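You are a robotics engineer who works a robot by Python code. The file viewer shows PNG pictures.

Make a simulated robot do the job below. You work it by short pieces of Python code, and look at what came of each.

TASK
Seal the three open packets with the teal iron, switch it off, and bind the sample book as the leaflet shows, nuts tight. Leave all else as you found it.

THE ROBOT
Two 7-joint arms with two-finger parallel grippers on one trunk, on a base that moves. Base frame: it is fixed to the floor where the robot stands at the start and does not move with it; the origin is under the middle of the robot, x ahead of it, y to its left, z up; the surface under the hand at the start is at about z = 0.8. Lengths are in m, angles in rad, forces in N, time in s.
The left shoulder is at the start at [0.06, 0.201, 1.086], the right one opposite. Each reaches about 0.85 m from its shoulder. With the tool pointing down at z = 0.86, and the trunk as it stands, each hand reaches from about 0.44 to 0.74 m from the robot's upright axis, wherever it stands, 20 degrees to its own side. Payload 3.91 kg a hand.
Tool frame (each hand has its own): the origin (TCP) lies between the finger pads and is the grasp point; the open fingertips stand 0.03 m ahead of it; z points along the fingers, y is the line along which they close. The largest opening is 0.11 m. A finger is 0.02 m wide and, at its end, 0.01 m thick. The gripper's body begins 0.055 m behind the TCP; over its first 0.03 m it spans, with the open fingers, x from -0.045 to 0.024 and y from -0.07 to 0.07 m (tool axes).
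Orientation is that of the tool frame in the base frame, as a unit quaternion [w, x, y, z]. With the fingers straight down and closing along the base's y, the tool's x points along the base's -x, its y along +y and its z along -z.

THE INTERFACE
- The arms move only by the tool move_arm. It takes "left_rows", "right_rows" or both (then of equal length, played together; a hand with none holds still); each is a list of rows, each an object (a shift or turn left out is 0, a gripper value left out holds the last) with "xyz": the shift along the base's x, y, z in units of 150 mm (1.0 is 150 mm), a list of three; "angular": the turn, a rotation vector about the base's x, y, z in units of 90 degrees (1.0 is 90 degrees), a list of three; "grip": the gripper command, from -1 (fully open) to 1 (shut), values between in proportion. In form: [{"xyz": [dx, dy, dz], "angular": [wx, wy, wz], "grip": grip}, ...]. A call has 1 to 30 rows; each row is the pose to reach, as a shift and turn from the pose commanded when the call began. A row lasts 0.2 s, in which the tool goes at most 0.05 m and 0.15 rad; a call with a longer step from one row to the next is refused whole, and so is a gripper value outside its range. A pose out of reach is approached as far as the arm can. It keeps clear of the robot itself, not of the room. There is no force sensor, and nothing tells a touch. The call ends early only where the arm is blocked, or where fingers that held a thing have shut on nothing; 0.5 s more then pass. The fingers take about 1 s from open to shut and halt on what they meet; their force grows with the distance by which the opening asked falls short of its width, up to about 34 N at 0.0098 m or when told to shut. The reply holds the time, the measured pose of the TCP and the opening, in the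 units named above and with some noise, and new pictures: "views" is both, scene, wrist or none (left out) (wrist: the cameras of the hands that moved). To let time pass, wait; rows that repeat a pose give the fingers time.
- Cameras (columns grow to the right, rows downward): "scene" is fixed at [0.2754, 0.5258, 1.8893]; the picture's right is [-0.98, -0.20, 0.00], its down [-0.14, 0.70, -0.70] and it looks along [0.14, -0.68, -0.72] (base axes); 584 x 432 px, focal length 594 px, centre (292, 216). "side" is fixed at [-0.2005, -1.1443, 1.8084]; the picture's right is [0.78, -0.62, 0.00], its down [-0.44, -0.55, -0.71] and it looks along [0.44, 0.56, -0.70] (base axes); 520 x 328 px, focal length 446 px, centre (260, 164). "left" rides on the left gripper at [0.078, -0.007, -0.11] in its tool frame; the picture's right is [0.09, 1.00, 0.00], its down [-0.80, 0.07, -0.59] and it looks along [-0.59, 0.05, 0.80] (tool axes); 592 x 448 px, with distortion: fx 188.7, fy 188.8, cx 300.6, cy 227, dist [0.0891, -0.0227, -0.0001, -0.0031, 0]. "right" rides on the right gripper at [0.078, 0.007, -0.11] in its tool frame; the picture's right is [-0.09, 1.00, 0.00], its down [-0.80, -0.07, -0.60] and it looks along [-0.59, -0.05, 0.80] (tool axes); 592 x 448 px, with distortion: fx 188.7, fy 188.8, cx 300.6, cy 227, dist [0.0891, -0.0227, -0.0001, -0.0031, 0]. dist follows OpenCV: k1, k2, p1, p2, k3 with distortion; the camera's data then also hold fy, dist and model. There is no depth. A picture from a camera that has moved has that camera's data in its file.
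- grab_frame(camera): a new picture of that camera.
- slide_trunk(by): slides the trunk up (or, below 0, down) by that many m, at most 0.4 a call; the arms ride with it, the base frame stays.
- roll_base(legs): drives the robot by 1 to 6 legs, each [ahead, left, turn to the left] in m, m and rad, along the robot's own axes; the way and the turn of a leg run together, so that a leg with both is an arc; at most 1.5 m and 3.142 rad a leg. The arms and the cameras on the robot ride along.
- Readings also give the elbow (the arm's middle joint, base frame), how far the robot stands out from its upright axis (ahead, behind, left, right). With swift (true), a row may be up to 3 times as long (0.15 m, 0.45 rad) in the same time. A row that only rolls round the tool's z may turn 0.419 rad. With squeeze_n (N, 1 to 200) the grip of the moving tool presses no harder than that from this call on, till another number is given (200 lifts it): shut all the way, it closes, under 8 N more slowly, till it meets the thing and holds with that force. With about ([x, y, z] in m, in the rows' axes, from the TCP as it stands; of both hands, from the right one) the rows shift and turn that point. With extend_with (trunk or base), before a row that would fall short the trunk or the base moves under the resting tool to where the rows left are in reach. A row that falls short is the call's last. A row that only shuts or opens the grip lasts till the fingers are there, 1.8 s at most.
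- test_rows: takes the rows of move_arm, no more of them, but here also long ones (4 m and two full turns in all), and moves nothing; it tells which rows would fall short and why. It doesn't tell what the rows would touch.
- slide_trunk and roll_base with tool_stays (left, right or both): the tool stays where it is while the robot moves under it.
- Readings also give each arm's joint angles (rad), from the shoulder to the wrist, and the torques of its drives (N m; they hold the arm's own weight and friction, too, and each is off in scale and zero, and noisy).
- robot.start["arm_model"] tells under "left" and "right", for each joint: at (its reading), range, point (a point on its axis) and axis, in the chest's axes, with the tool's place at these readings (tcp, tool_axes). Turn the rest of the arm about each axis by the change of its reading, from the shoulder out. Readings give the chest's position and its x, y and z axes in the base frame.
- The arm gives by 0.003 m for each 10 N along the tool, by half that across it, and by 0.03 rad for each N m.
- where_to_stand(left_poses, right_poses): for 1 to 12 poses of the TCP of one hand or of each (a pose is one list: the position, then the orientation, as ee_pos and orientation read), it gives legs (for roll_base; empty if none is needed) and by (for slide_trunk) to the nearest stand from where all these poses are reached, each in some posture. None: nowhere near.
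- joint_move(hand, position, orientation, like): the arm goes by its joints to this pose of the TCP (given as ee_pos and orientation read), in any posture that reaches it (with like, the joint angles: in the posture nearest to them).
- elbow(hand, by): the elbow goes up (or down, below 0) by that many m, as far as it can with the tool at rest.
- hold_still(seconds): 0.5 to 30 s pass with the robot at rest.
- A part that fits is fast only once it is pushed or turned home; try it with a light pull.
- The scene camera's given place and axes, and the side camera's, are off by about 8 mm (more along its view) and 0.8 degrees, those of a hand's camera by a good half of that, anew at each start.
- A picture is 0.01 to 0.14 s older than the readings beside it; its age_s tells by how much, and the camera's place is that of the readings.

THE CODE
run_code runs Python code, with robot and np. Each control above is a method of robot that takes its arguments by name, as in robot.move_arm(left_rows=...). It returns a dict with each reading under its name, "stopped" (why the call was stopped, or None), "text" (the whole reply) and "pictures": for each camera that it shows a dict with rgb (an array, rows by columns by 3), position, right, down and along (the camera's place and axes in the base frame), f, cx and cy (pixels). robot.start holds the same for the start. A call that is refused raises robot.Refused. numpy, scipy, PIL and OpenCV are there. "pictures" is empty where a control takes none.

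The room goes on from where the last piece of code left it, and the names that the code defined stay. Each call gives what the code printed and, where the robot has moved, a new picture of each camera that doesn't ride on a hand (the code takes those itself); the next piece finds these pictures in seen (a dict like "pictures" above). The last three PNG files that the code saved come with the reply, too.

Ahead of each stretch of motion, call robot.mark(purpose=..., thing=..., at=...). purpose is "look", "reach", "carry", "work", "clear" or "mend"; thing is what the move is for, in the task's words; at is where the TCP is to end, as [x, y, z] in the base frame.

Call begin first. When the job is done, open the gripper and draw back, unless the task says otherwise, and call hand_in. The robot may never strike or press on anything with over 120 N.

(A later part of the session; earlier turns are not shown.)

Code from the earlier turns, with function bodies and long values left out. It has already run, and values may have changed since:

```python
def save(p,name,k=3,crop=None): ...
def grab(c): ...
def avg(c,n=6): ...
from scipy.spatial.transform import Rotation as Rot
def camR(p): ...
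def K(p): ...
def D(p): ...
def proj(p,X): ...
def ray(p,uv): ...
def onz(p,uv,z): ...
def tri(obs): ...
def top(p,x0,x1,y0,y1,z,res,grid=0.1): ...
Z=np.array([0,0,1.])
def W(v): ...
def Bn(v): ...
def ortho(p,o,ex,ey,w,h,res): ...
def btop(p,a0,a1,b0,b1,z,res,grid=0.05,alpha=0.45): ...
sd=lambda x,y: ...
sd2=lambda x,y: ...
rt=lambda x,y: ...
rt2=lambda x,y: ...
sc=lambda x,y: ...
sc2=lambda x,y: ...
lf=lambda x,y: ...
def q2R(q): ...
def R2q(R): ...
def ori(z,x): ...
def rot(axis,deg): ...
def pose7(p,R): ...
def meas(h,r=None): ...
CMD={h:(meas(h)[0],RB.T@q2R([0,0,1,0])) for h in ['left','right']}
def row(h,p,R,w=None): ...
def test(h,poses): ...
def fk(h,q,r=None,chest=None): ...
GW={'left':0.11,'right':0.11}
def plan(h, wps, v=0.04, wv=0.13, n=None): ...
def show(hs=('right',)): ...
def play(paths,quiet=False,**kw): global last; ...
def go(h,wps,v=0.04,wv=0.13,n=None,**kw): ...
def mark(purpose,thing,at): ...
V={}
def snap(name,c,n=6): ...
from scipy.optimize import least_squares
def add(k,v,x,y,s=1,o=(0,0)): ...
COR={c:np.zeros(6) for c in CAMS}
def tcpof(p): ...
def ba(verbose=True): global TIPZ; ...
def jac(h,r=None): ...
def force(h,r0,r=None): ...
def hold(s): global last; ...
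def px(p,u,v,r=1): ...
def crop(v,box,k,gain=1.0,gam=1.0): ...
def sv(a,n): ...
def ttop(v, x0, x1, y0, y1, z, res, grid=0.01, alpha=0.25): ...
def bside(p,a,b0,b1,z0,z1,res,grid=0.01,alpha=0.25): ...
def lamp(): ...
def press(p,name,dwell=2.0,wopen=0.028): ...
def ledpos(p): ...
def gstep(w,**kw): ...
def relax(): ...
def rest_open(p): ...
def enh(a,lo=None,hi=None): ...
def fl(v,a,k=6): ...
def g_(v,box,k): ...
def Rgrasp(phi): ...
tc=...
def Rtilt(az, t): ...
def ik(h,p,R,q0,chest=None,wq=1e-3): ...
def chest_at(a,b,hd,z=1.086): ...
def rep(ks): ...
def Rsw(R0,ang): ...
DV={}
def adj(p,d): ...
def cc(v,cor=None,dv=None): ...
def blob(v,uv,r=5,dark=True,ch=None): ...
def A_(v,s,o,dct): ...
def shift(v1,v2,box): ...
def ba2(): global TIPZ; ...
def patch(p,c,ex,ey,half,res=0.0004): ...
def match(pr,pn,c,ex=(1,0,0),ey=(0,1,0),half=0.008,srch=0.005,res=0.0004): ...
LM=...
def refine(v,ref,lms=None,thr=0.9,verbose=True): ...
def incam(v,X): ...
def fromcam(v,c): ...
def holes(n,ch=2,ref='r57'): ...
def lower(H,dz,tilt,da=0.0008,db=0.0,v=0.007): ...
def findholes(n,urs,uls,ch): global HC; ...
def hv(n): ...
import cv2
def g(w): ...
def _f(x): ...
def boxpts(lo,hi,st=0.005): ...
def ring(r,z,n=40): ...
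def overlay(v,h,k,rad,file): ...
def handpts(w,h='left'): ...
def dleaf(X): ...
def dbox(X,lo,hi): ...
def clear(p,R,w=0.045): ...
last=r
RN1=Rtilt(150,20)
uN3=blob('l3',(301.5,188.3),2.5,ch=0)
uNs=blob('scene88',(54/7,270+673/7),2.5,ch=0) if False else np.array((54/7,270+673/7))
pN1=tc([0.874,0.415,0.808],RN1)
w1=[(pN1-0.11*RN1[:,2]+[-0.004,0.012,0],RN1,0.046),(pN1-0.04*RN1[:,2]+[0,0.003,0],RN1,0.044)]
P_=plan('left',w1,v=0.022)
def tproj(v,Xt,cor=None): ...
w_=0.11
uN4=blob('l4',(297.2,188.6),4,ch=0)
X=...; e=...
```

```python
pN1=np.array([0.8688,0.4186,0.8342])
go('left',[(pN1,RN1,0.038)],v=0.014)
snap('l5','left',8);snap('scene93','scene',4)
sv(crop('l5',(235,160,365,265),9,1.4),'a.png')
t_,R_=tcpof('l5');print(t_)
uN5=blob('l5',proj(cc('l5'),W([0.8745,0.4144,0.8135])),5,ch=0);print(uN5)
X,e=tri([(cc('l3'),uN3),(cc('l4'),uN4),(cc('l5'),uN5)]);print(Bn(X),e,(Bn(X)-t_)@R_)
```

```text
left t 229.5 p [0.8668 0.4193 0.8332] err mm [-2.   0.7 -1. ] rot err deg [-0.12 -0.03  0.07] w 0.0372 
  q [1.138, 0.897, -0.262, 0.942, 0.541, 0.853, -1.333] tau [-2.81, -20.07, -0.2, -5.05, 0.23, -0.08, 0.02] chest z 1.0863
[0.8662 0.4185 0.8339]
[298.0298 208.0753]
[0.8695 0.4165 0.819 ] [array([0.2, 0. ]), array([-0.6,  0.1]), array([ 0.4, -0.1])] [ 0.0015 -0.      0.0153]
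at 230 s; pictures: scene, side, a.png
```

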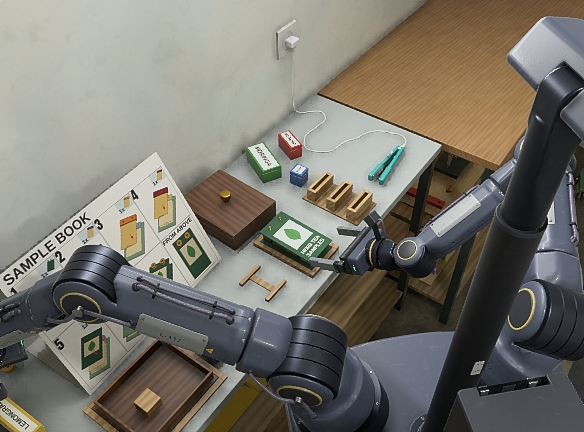

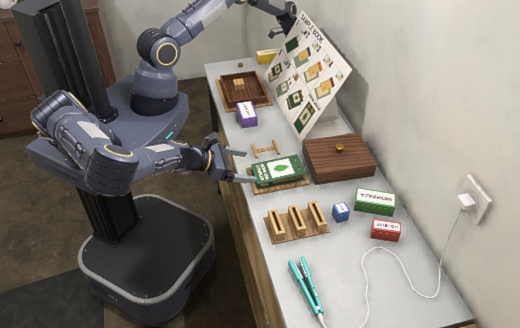

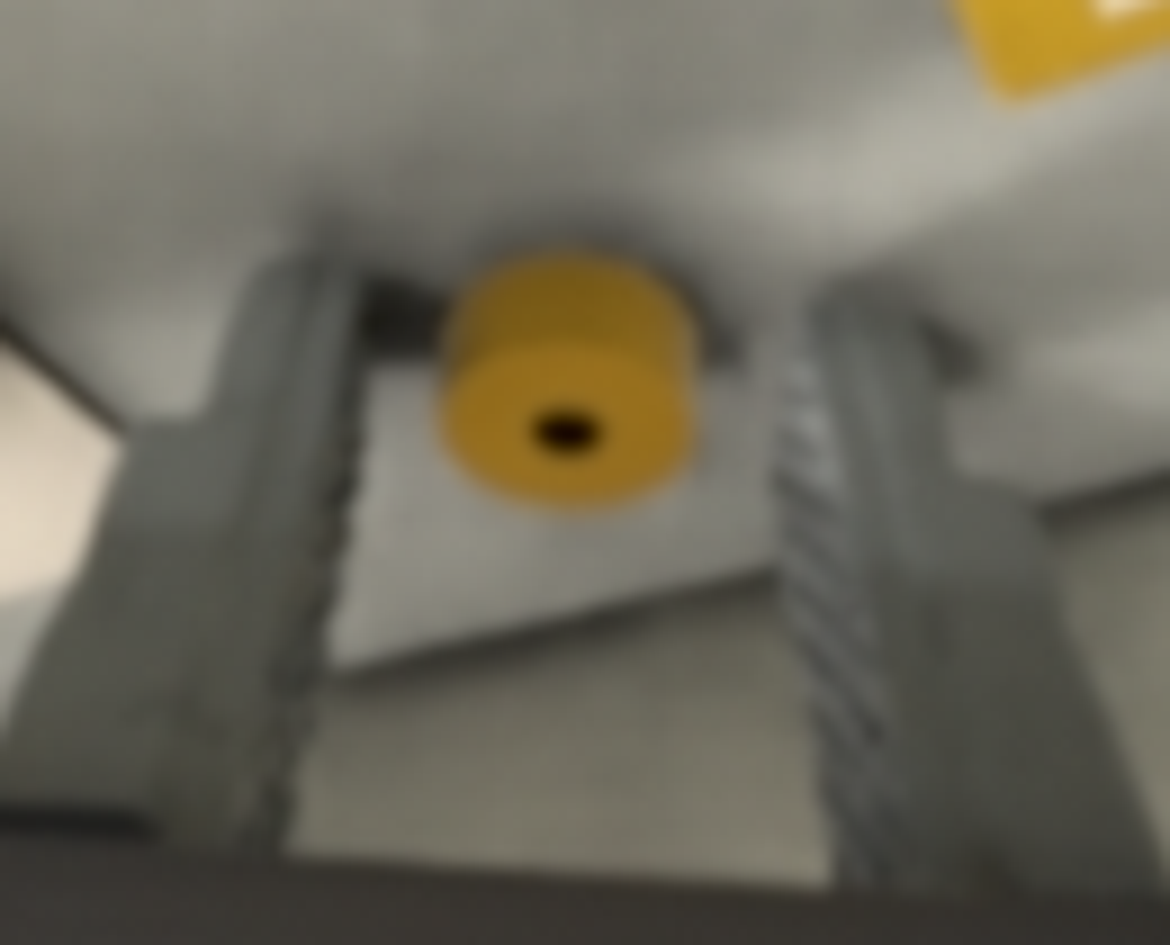

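```python
play({'left':[(pN1,RN1,0.0)]},squeeze_n=200)
snap('l6','left',10)
sv(crop('l6',(255,170,345,240),13,1.4),'a.png')
t_,R_=tcpof('l6');print(t_)
uN6=blob('l6',uN5,5,ch=0);print(uN6)
for z_ in (0.810,0.812,0.814,0.816): X=Bn(onz(cc('l6'),uN6,z_));print(X,(X-t_)@R_,np.linalg.norm(onz(cc('l5'),(235+437/9,207),z_)-onz(cc('l5'),(235+698/9,209),z_)))
```

```text
left t 230.1 p [0.867  0.4197 0.8334] err mm [-1.8  1.1 -0.8] rot err deg [-0.2   0.18 -0.12] w 0.0204 
  q [1.138, 0.899, -0.264, 0.939, 0.539, 0.857, -1.33] tau [-2.55, -19.35, -0.12, -5.02, 0.18, -0.08, 0.0] chest z 1.0863
[0.8664 0.4189 0.8341]
[298.8185 208.4023]
[0.8804 0.4117 0.81  ] [-0.0065  0.0008  0.0281] 0.02444260269588846
[0.8782 0.4128 0.812 ] [-0.0049  0.0007  0.0253] 0.023958603050990807
[0.8761 0.414  0.814 ] [-0.0032  0.0006  0.0226] 0.023474603406093086
[0.8739 0.4151 0.816 ] [-0.0016  0.0005  0.0199] 0.022990603761195442
at 230 s; pictures: scene, side, a.png
```

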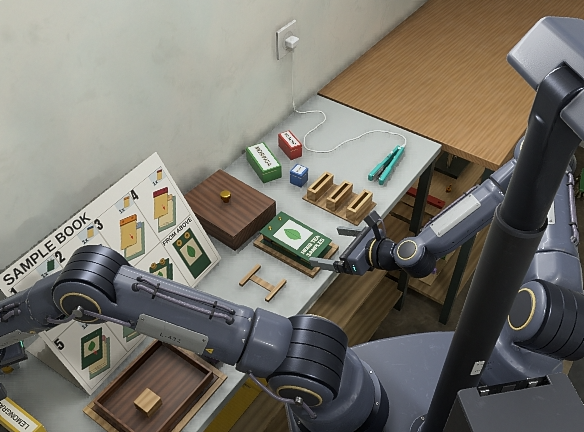

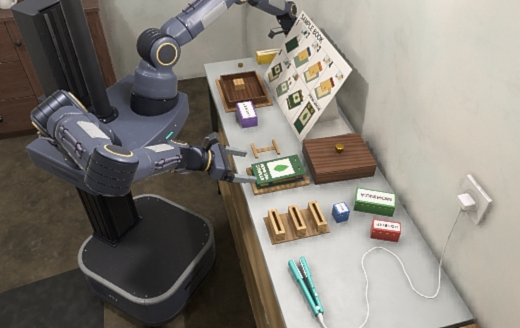

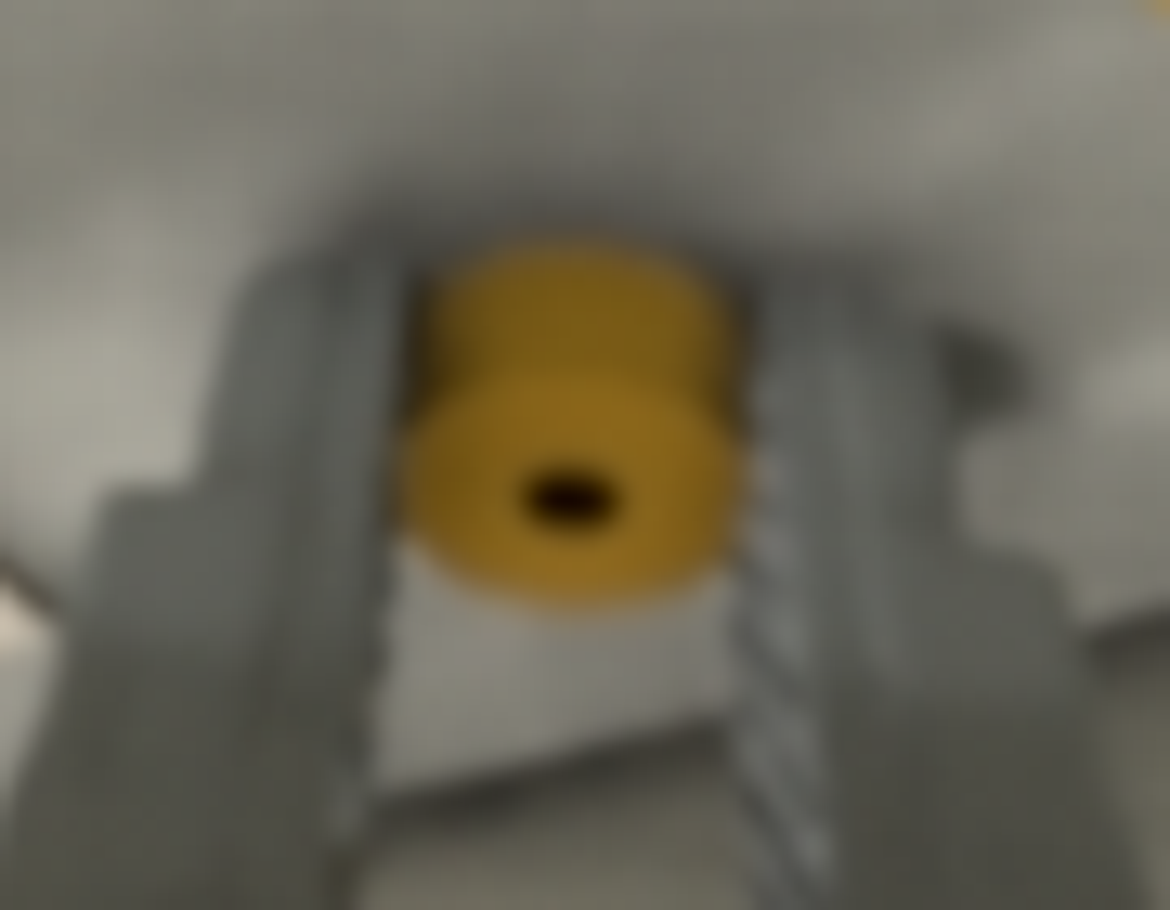

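```python
POST=np.array([[0.6502,-0.1753,0.852],[0.6503,-0.2153,0.852]])
NB=np.array([0.0018,0.0005,0.033])
Rn=Rtilt(303,20);pn_=POST[0]+[0,0,0.018]-Rn@NB
wn=[(pN1+[-0.006,0.004,0.025],RN1),(pN1-0.115*RN1[:,2]+[-0.012,0.014,0],RN1),((0.72,0.45,0.955),Rtilt(158,20)),((0.61,0.30,0.955),Rtilt(185,20)),((0.60,0.0,0.945),Rtilt(255,20)),(pn_+[-0.012,0.03,0.025],Rtilt(295,20)),(pn_,Rn)]
P_=plan('left',wn,v=0.04,wv=0.135);print(len(P_));print([clear(x[0],x[1],0.022).tolist() for x in P_])
r=test('left',[x[:2] for x in P_])
q_=np.array(last['left_joint angles'])
for x in P_: q_,e_=ik('left',x[0],x[1],q_)
print(np.round(q_,2),e_)
for az in range(303,-40,-30):
    R_=Rtilt(az,20);p_=POST[0]-[0,0,0.006]-R_@NB;q_,e_=ik('left',p_,R_,q_);X=handpts(0.022)@R_.T+p_;XR=handpts(0.105,'right')@CMD['right'][1].T+CMD['right'][0]
    print(az,np.round(q_,2),round(e_,4),clear(p_,R_,0.022)[1],round(np.linalg.norm(X[:,None]-XR[None],axis=2).min(),3))
```

```text
26
[[0.024, 0.023, 0.026], [0.038, 0.021, 0.024], [0.057, 0.028, 0.044], [0.092, 0.044, 0.052], [0.137, 0.056, 0.057], [0.174, 0.064, 0.058], [0.206, 0.07, 0.058], [0.238, 0.082, 0.071], [0.264, 0.099, 0.104], [0.28, 0.114, 0.139], [0.281, 0.117, 0.168], [0.281, 0.118, 0.197], [0.28, 0.119, 0.227], [0.278, 0.119, 0.258], [0.272, 0.12, 0.29], [0.267, 0.121, 0.323], [0.263, 0.122, 0.356], [0.259, 0.124, 0.389], [0.257, 0.125, 0.422], [0.254, 0.127, 0.454], [0.25, 0.124, 0.482], [0.239, 0.117, 0.507], [0.222, 0.112, 0.532], [0.206, 0.111, 0.557], [0.189, 0.116, 0.583], [0.163, 0.12, 0.608]]
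every row is in reach
[-0.21  1.18 -0.37  0.88 -0.07  1.48  3.  ] 5.008233178888845e-06
303 [-0.2   1.22 -0.37  0.88 -0.07  1.44  3.  ] 0.0 0.111 0.114
273 [-0.26  1.19 -0.33  0.99 -0.26  1.33  2.62] 0.0 0.118 0.093
243 [-0.31  1.12 -0.28  1.17 -0.45  1.14  2.28] 0.0 0.128 0.092
213 [-0.31  1.02 -0.23  1.38 -0.65  0.92  1.96] 0.0 0.12 0.068
183 [-0.26  0.93 -0.17  1.56 -0.85  0.7   1.63] 0.0 0.114 0.066
153 [-0.12  0.84 -0.06  1.67 -0.99  0.52  1.19] 0.0 0.114 0.062
123 [ 0.15  0.81  0.21  1.69 -1.    0.48  0.54] 0.0 0.097 0.08
93 [ 0.44  0.89  0.53  1.6  -0.9   0.63 -0.22] 0.0 0.086 0.088
63 [ 0.56  1.01  0.73  1.44 -0.83  0.9  -0.88] 0.0 0.059 0.107
33 [ 0.53  1.13  0.82  1.24 -0.82  1.19 -1.44] 0.0 0.032 0.125
3 [ 0.44  1.23  0.84  1.04 -0.87  1.45 -1.95] 0.0 0.085 0.134
-27 [ 0.33  1.29  0.83  0.9  -0.97  1.63 -2.44] 0.0 0.095 0.133
at 230 s; pictures: scene, side
```

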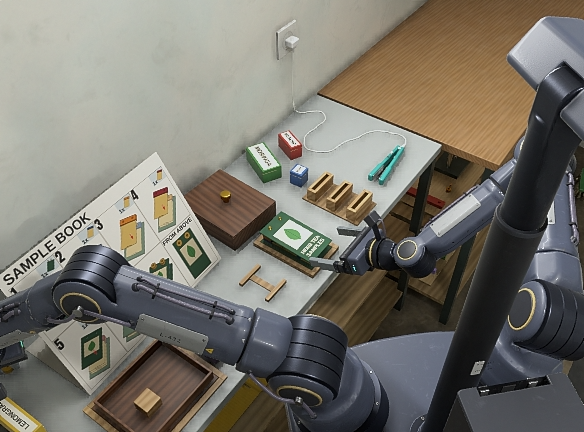

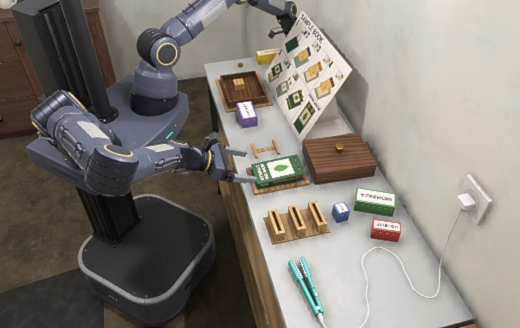

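```python
Rn=Rtilt(292,20);pn_=POST[0]+[0,0,0.018]-Rn@NB
wn=[(pN1+[-0.006,0.004,0.025],RN1),(pN1-0.115*RN1[:,2]+[-0.012,0.014,0],RN1),((0.72,0.452,0.955),Rtilt(158,20)),((0.61,0.30,0.955),Rtilt(183,20)),((0.60,0.0,0.945),Rtilt(246,20)),(pn_+[-0.012,0.03,0.025],Rtilt(284,20)),(pn_,Rn)]
mark('carry','brass nut',pn_-[0,0,0.02])
go('left',wn,n=30)
snap('l7','left',10);snap('r94','right',10);snap('scene94','scene',6);snap('side94','side',6)
save(V['l7'],'a.png',2);sv(crop('r94',(250,50,370,140),10),'b.png');sv(crop('l7',(235,120,365,240),9),'c.png')
```

```text
left t 236.9 p [ 0.6529 -0.1834  0.904 ] err mm [-1.4  0.6  2.4] rot err deg [-0.22  0.18 -0.14] w 0.0204 
  q [-0.054, 1.108, 0.054, 0.972, -0.487, 1.473, 3.016] tau [-7.01, -18.1, 2.55, -4.43, -0.16, 0.38, -0.01] chest z 1.087
at 237 s; pictures: scene, side, a.png, b.png, c.png
```

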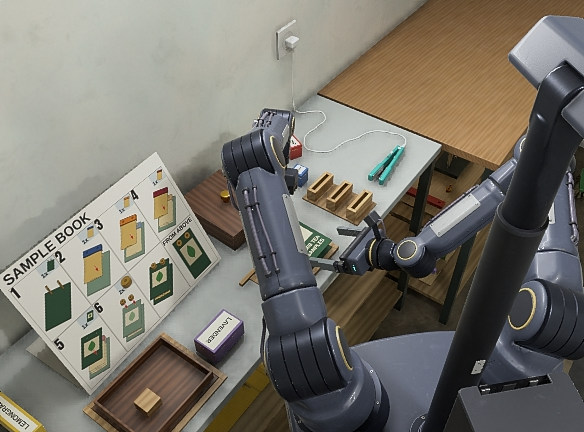

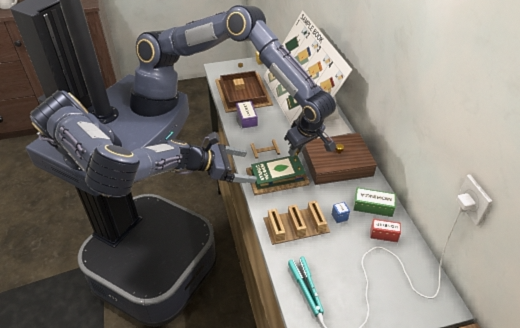

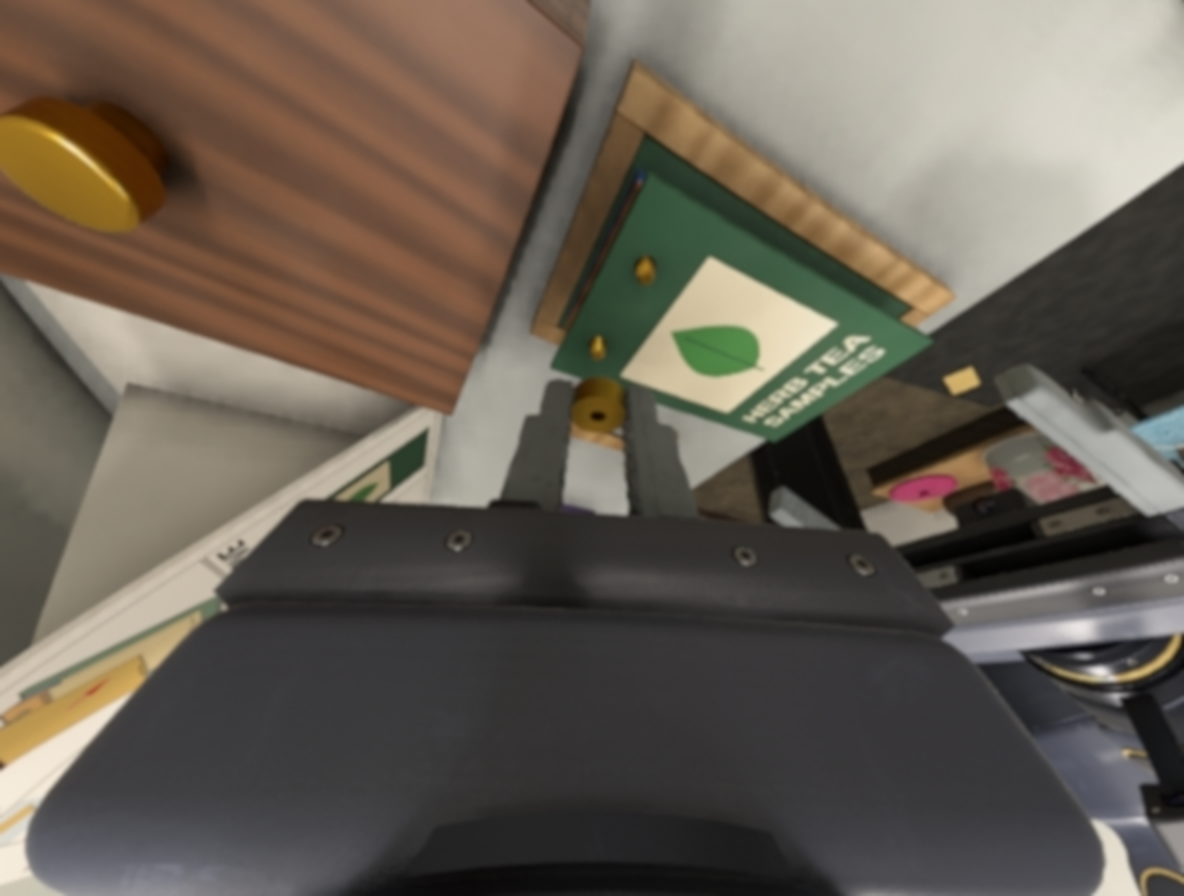

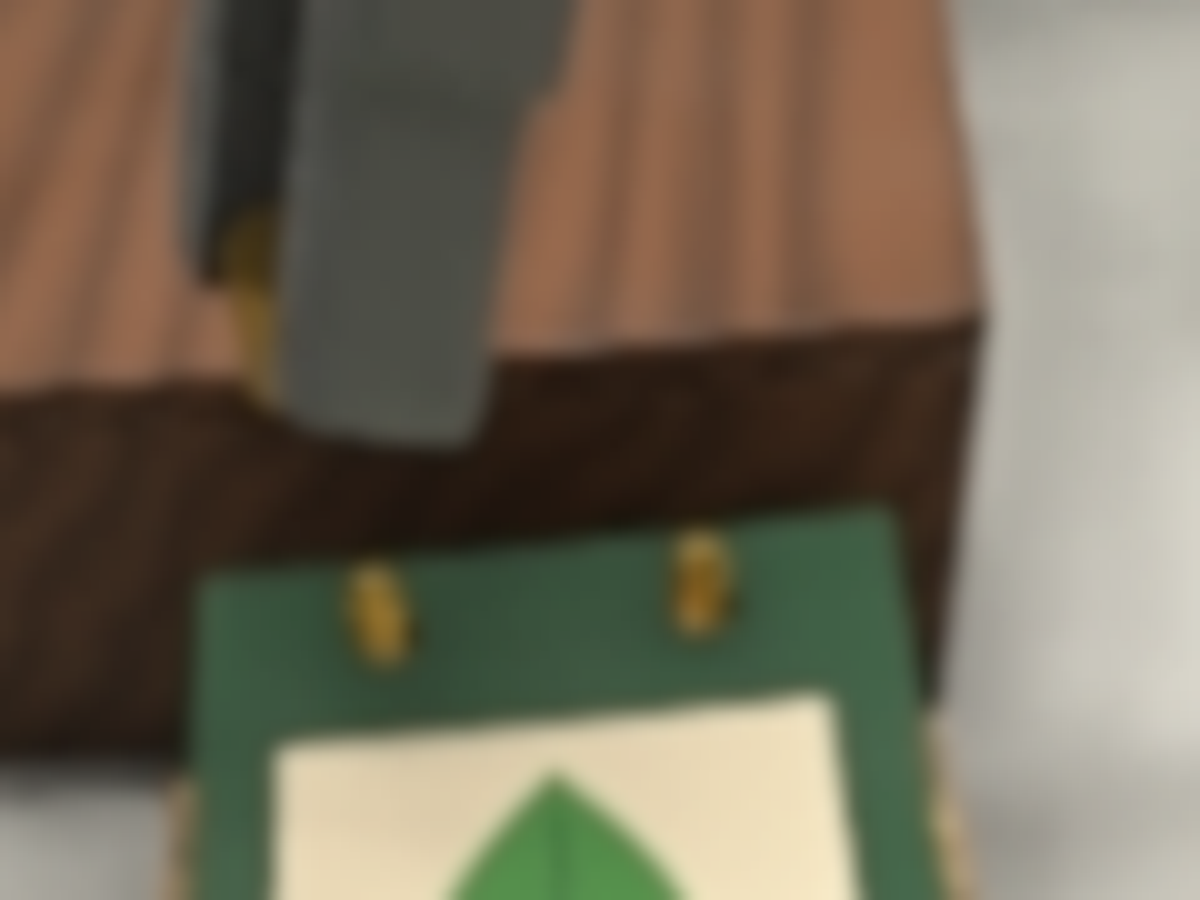

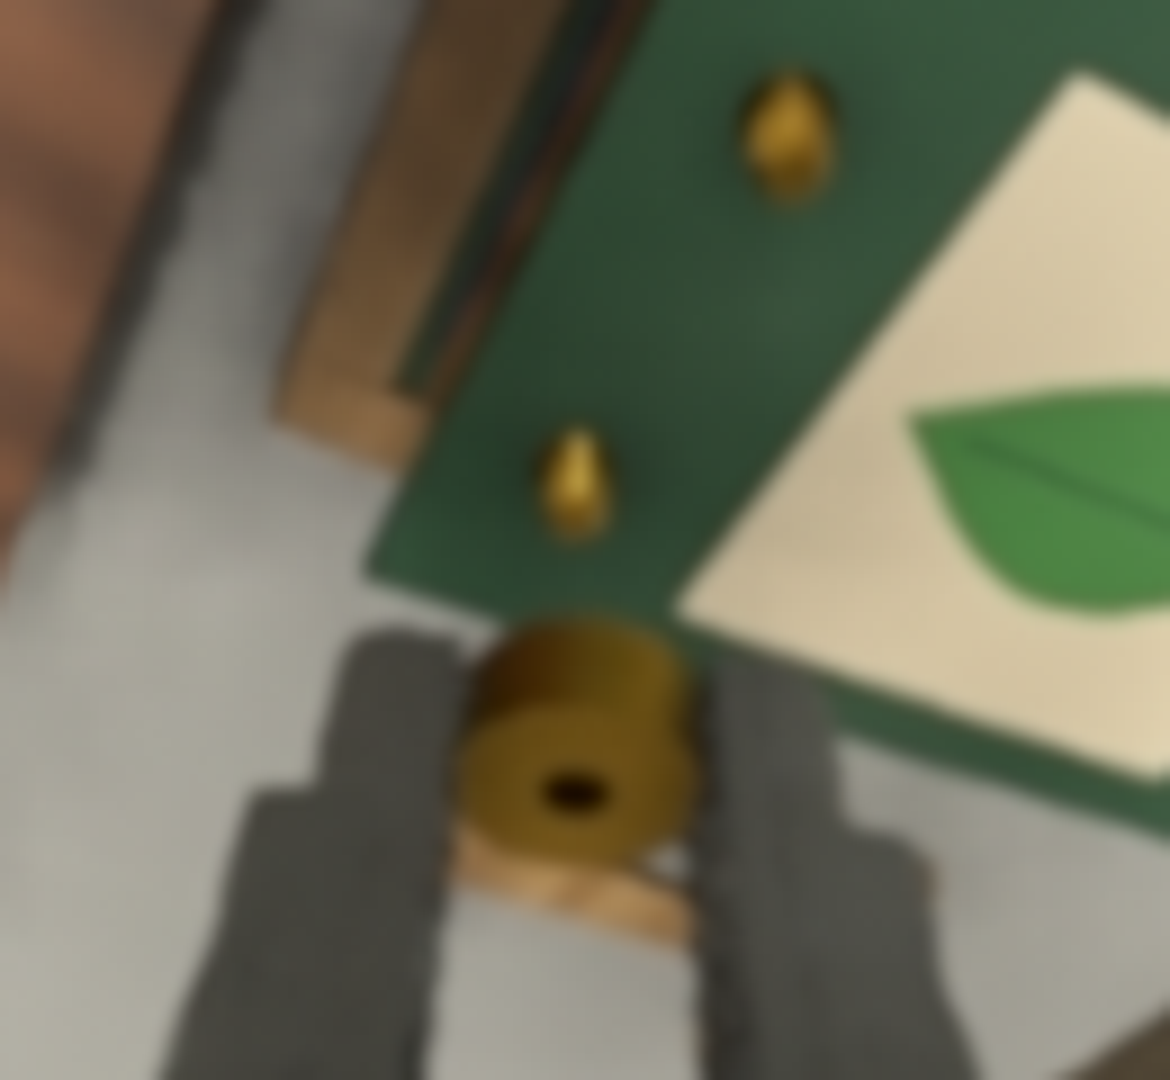

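```python
refine('r94','r89',LM[8:],thr=0.8)
def covfit(views,x0,ref='r84'):
    c_=np.array([0.6504,-0.0609,0.814]);pts=[l[0] for l in LM[2:8]];x=np.array(x0)
    for it in range(3):
        Rr=Rot.from_rotvec(x[3:]).as_matrix();ob=[]
        for v_ in views:
            for P0 in pts:
                P1=(np.array(P0)-c_)@Rr.T+x[:3]
                t1,o1=patch(cc(ref),P0,(1,0,0),(0,1,0),0.007,0.0004);s1,o2=patch(cc(v_),P1,Rr[:,0],Rr[:,1],0.011,0.0004)
                rr=cv2.matchTemplate(s1,t1,cv2.TM_CCOEFF_NORMED);yy,xx=np.unravel_index(rr.argmax(),rr.shape)
                if rr.max()<0.9 or min(xx,yy)==0 or max(xx,yy)==rr.shape[0]-1: continue
                ff=lambda a,b,c:0.5*(a-c)/(a-2*b+c);n_=(rr.shape[0]-1)/2
                ob.append((v_,np.array(P0),proj(cc(v_),W(P1+(xx+ff(*rr[yy,xx-1:xx+2])-n_)*0.0004*Rr[:,0]+(yy+ff(*rr[yy-1:yy+2,xx])-n_)*0.0004*Rr[:,1]))))
        s_=least_squares(lambda x:np.concatenate([proj(cc(v_),W((P0-c_)@Rot.from_rotvec(x[3:]).as_matrix().T+x[:3]))-u_ for v_,P0,u_ in ob]),x,x_scale=0.001);x=s_.x
    print(views,len(ob),np.round(x[:3],4),np.round(np.degrees(x[3:]),2),'rms',np.round(np.sqrt(np.mean(s_.fun**2)),2))
    Rr=Rot.from_rotvec(x[3:]).as_matrix()
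    return x,[((np.array(P0)-c_)@Rr.T+x[:3],Rr[:,0],Rr[:,1],0.007) for P0 in pts]
xc0=[0.6507,-0.1958,0.844,0,-0.05,0]
for vs in (['r88'],['l7'],['r94'],['r88','r94'],['l7','r94'],['r88','l7','r94']): xc,LC=covfit(vs,xc0)
uN7=blob('l7',uN6,5,ch=0);print(uN6,uN7)
def cyl(c,r,h,ax=Z,n=48):
    ax=np.array(ax,float);e1=np.cross(ax,[0,1,0]);e1/=np.linalg.norm(e1);e2=np.cross(ax,e1);t_=np.linspace(0,2*np.pi,n,endpoint=False)[:,None];rg=r*(np.cos(t_)*e1+np.sin(t_)*e2)
    return np.vstack([c+rg,c+rg-h*ax,[c]])
def draw(v,box,k,Xs,file,gain=1.3):
    im=np.ascontiguousarray(crop(v,box,k,gain))
    for X in Xs:
        for u_ in proj(cc(v),W(X)): cv2.circle(im,(int((u_[0]-box[0])*k),int((u_[1]-box[1])*k)),1,(60,255,255),-1)
    if file: sv(im,file)
    return im
t_,R_=tcpof('l7');NT=Bn(onz(cc('l7'),uN7,t_[2]-0.0195));print(NT,NT-POST[0])
Xs=[cyl(NT,0.011,0.012)]+[cyl(P0,0.0025,0.008,n=20) for P0 in POST]
draw('l7',(270,120,345,225),11,Xs,'a.png');draw('r94',(260,60,340,125),14,Xs,'b.png')
```

```text
r94 n 11 d [-0.6 -0.9  0.3] [ 0.   -0.14  0.05] res px 0.13
['r88'] 6 [ 0.651  -0.196   0.8443] [-0.64 -2.94 -0.59] rms 0.06
['l7'] 6 [ 0.6502 -0.1971  0.8454] [ 0.13 -2.95 -0.09] rms 0.15
['r94'] 6 [ 0.6528 -0.1958  0.8446] [ 0.21 -3.26 -0.14] rms 0.23
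['r88', 'r94'] 12 [ 0.6511 -0.196   0.8453] [-0.2  -2.79 -0.5 ] rms 0.34
['l7', 'r94'] 12 [ 0.6504 -0.1968  0.8456] [ 0.39 -2.78 -0.18] rms 0.6
['r88', 'l7', 'r94'] 18 [ 0.6507 -0.1965  0.8455] [ 0.44 -2.95 -0.37] rms 0.71
[298.8185 208.4023] [298.9407 208.1223]
[ 0.6487 -0.176   0.8863] [-0.0015 -0.0007  0.0343]
at 237 s; pictures: a.png, b.png
```

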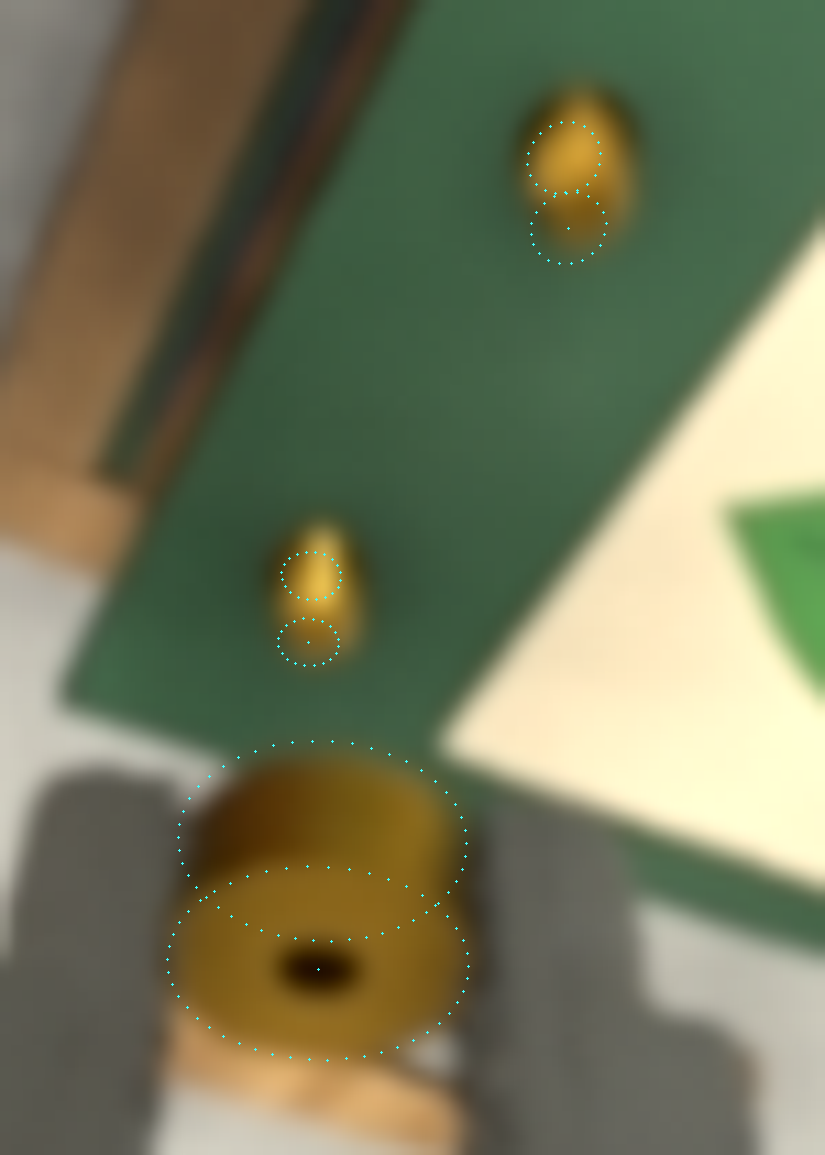

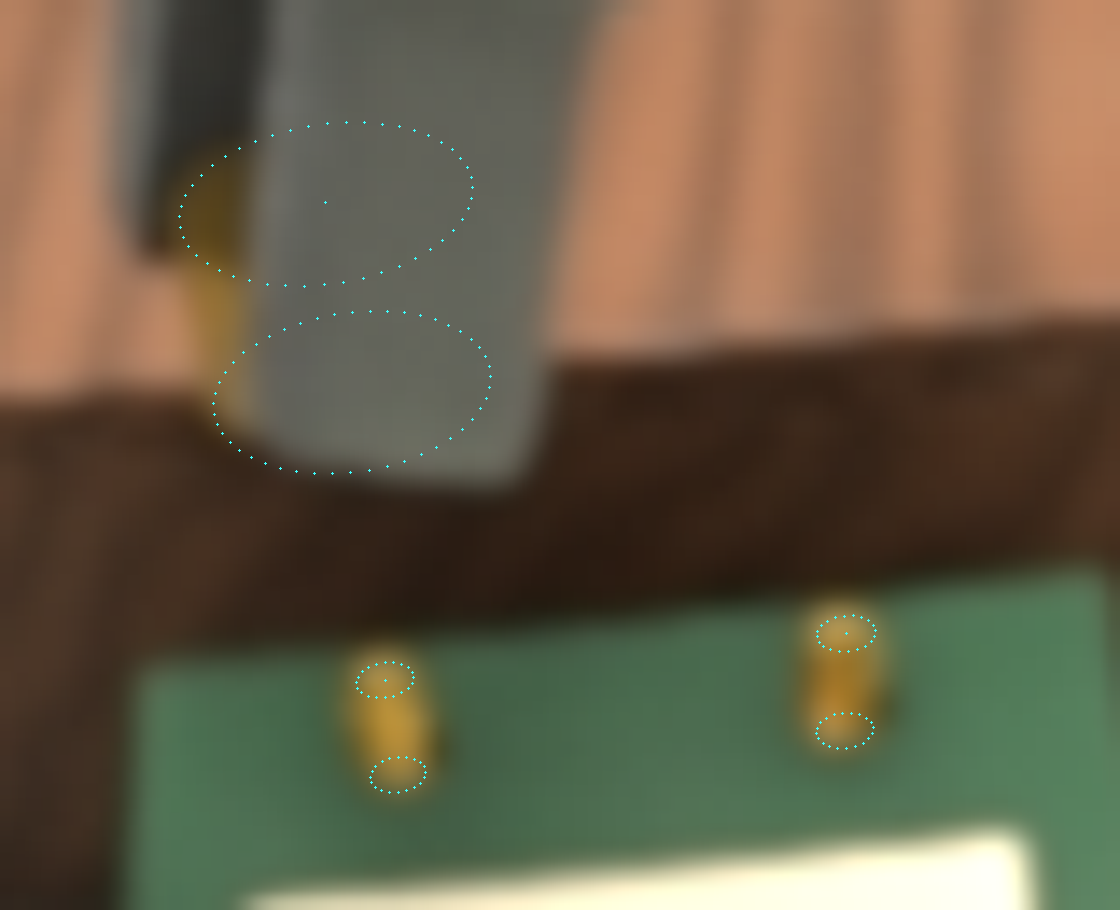

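```python
NTt=(NT-t_)@R_;NAt=Z@R_;print(NTt,NAt)
xc,LC=covfit(['r88'],xc0)
refine('l7','r88',LC,thr=0.85)
DV.pop('l7');NTc=incam('l7',NT);refine('l7','r88',LC,thr=0.85);print((fromcam('l7',NTc)-POST[0])*1000)
def nutview(n,post,thr=0.85,pics=True):
    snap('l'+n,'left',8);snap('rr'+n,'right',8)
    try: refine('l'+n,'r88',LC,thr=thr)
    except Exception as e_: print('no cover landmarks')
    DV['rr'+n]=DV['r94']
    try: refine('rr'+n,'r89',LM[8:],thr=0.85,verbose=False)
    except Exception as e_: DV['rr'+n]=DV['r94']
    N_=fromcam('l'+n,NTc);pr=proj(cc('l'+n),W(N_));print('nut top - post top mm',np.round((N_-post)*1000,1),'slip px',np.round(blob('l'+n,pr,5,ch=0)-pr,2),'tcp',tcpof('l'+n)[0])
    if pics:
        Xs=[cyl(N_,0.011,0.0115)]+[cyl(P0,0.0025,0.008,n=20) for P0 in POST]
        draw('l'+n,(245,130,355,235),10,Xs,'a.png');draw('rr'+n,(260,70,350,135),13,Xs,'b.png')
    return N_
def conical(p,R,deg,dz=0,dxy=(0,0)):
    c_=p+R@NTt;R2=rot(Z,deg)@R;return c_+[dxy[0],dxy[1],dz]-R2@NTt,R2
go('left',[conical(*CMD['left'],-5,-0.019,(0.001,-0.0003))],v=0.007)
free=last
N_=nutview('8',POST[0])
```

```text
[-0.0024  0.0006  0.0216] [-0.3396  0.006  -0.9405]
['r88'] 6 [ 0.651  -0.196   0.8443] [-0.64 -2.94 -0.59] rms 0.06
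l7 n 6 d [-0.8 -0.3  1.4] [-0.13  0.25 -0.19] res px 0.15
l7 n 6 d [-0.8 -0.3  1.4] [-0.13  0.25 -0.19] res px 0.15
[-0.6327  0.6278 33.0526]
left t 237.7 p [ 0.6534 -0.1857  0.8836] err mm [-1.1 -1.   1. ] rot err deg [0.24 0.29 0.07] w 0.0204 
  q [-0.056, 1.145, 0.049, 0.974, -0.517, 1.438, 2.955] tau [-6.95, -17.93, 1.95, -4.08, -0.26, -0.03, -0.02] chest z 1.0871
l8 n 5 d [-0.4  1.1  1.3] [-0.07  0.17 -0.2 ] res px 0.2
nut top - post top mm [-0.7 -1.2 12.7] slip px [-0.03 -0.01] tcp [ 0.6529 -0.1873  0.8841]
at 238 s; pictures: scene, side, a.png, b.png
```

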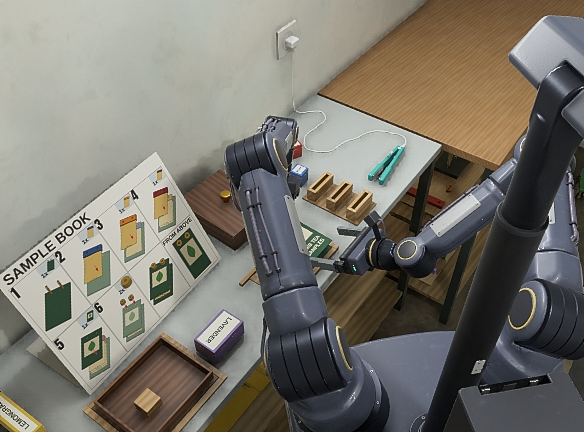

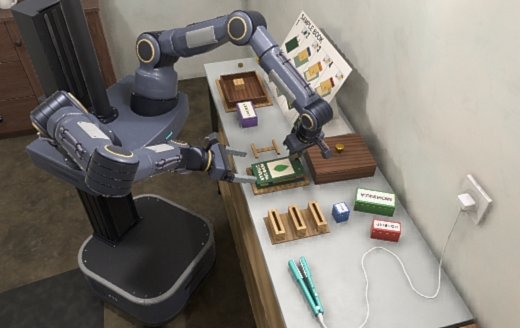

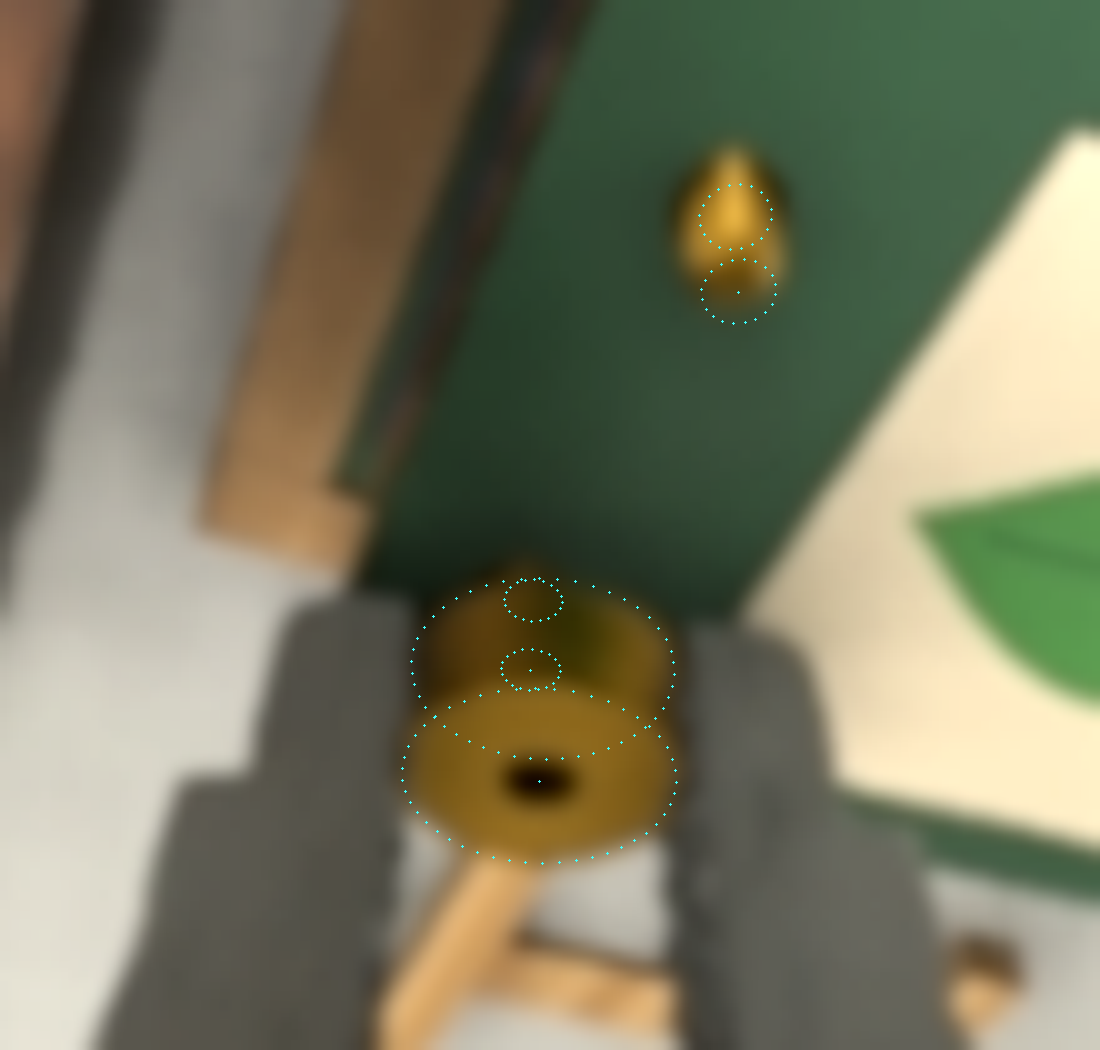

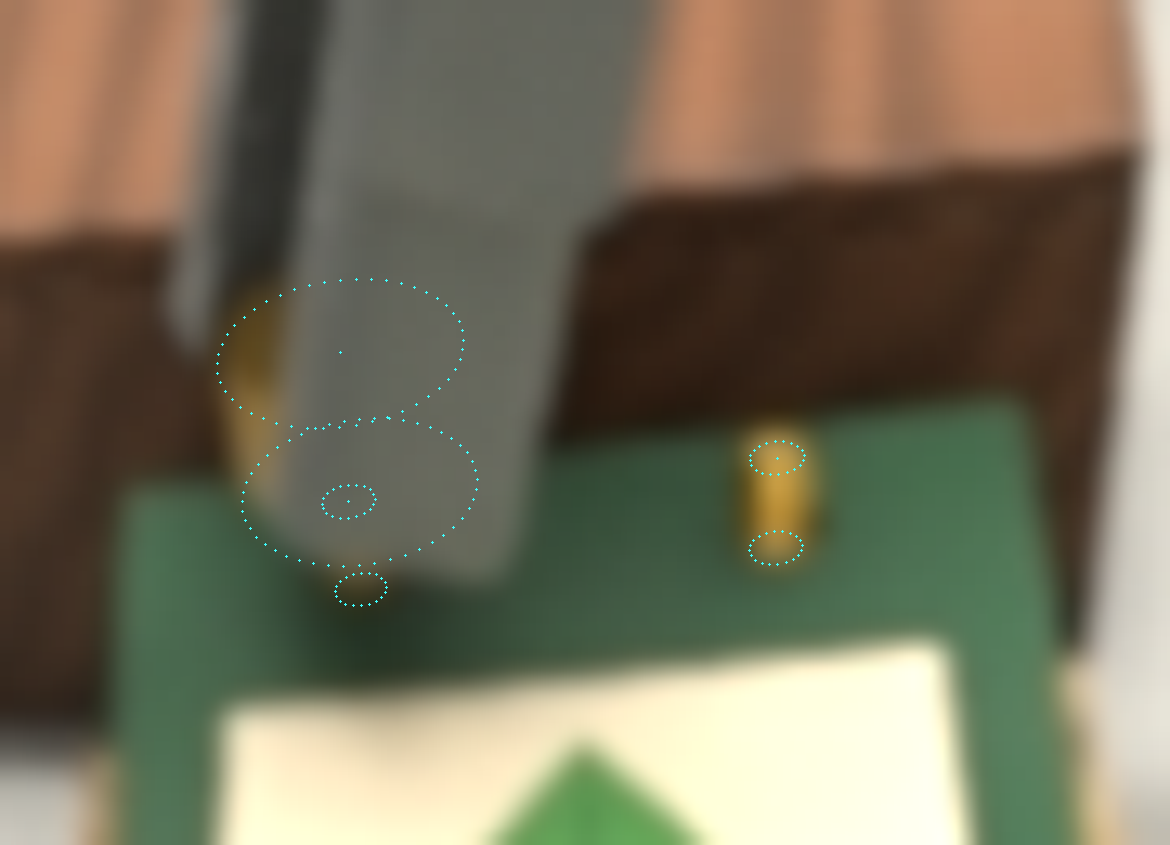

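```python
p,R=CMD['left']
play({'left':[(p+[0.001,0.0009,0],R,0),(p+[0.001,0.0009,-0.001],R,0),(p+[0.001,0.0009,-0.003],R,0),(p+[0.001,0.0009,-0.005],R,0)]})
print(force('left',free))
N_=nutview('9',POST[0])
```

```text
left t 238.7 p [ 0.6529 -0.1855  0.8839] err mm [-2.6 -1.7  6.3] rot err deg [ 0.22  0.3  -0.01] w 0.0204 
  q [-0.056, 1.15, 0.047, 0.967, -0.517, 1.442, 2.953] tau [-5.35, -12.14, 0.77, -3.05, -0.16, -1.11, -0.03] chest z 1.0882
[  2.1  -2.4 -12.7]
l9 n 5 d [0.4 0.7 1.1] [-0.09  0.09 -0.15] res px 0.2
nut top - post top mm [ 0.2 -0.4 12.3] slip px [-0.03 -0.  ] tcp [ 0.6546 -0.1857  0.8839]
at 239 s; pictures: scene, side, a.png, b.png
```

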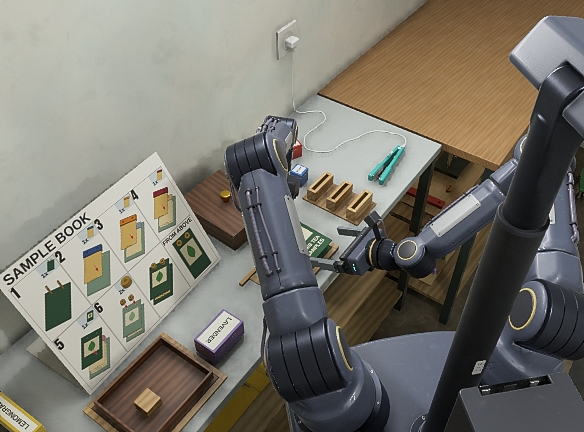

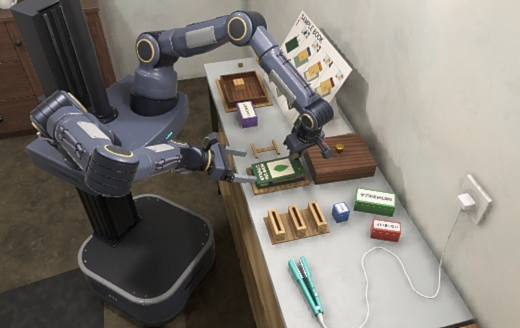

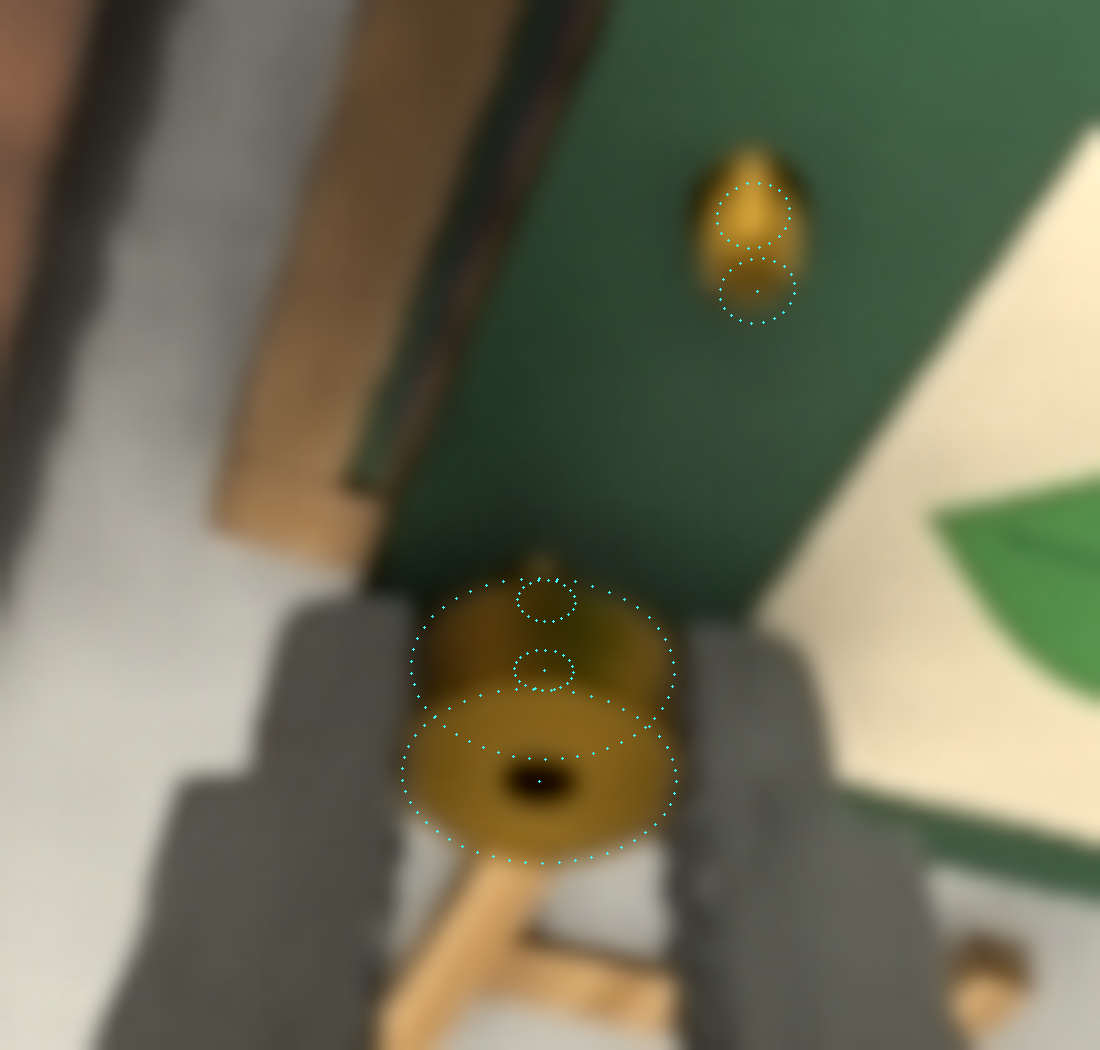

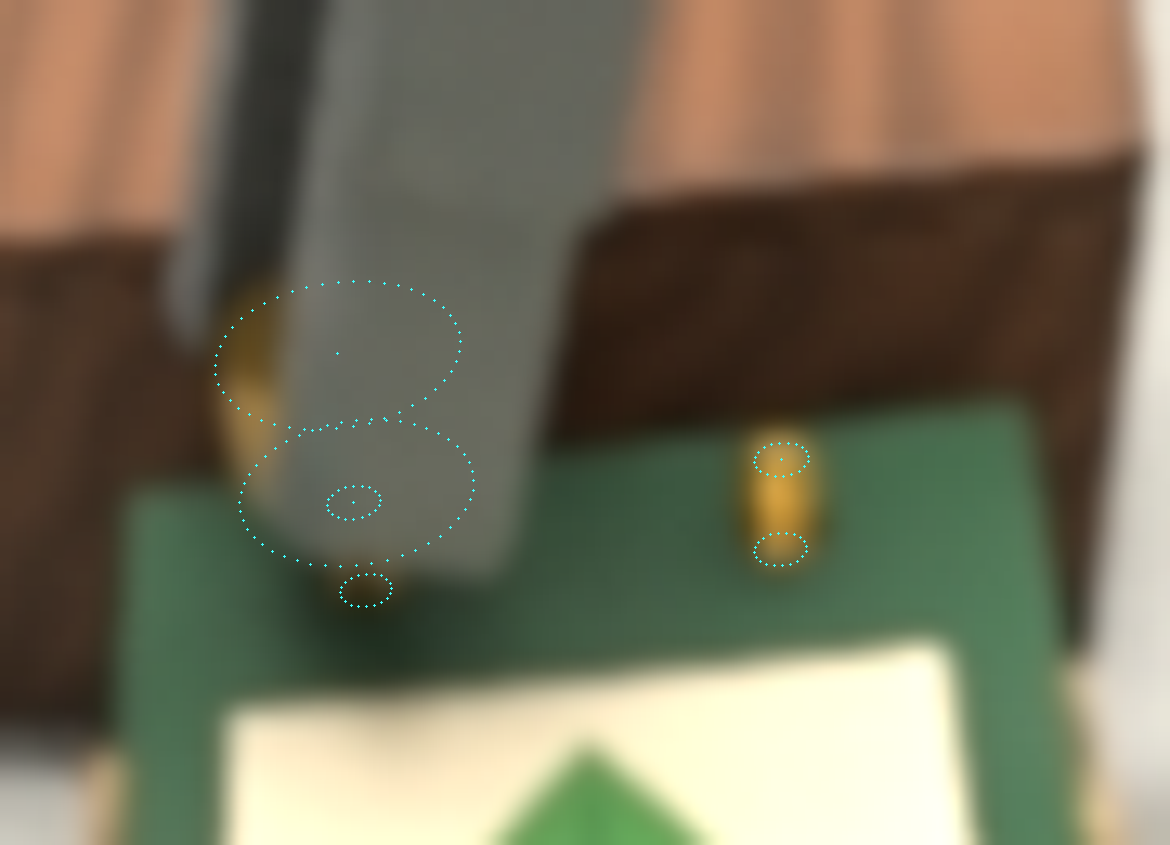

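```python
def screw(deg,dz,step=8.0,dxy=(0,0),dz0=0,**kw):
    p,R=CMD['left'];n_=int(np.ceil(abs(deg)/step))
    return play({'left':[(*conical(p,R,-deg*i/n_,dz0+dz*i/n_,np.array(dxy)*i/n_),GW['left']) for i in range(1,n_+1)]},**kw)
mark('work','brass nut',POST[0]+[0,0,0.024])
screw(90,-0.0005,dz0=0.0022)
N_=nutview('10',POST[0]);print('cmd nut',(CMD['left'][0]+CMD['left'][1]@NTt-POST[0])*1000)
```

```text
left t 241.5 p [ 0.6429 -0.1782  0.8844] err mm [-0.2 -0.1  5.1] rot err deg [-0.   -0.71  0.05] w 0.0204 
  q [-0.065, 0.93, 0.143, 1.522, -1.082, 0.944, 1.962] tau [-5.51, -10.7, 2.58, -1.31, 0.46, -0.53, -0.04] chest z 1.0873
l10 n 5 d [ 1.4 -0.3 -0.3] [-0.09 -0.01 -0.02] res px 0.09
nut top - post top mm [-0.9 -0.1 13.3] slip px [ 0.   -0.06] tcp [ 0.6412 -0.1801  0.885 ]
cmd nut [1.8846 0.5494 7.8457]
at 241 s; pictures: scene, side, a.png, b.png
```

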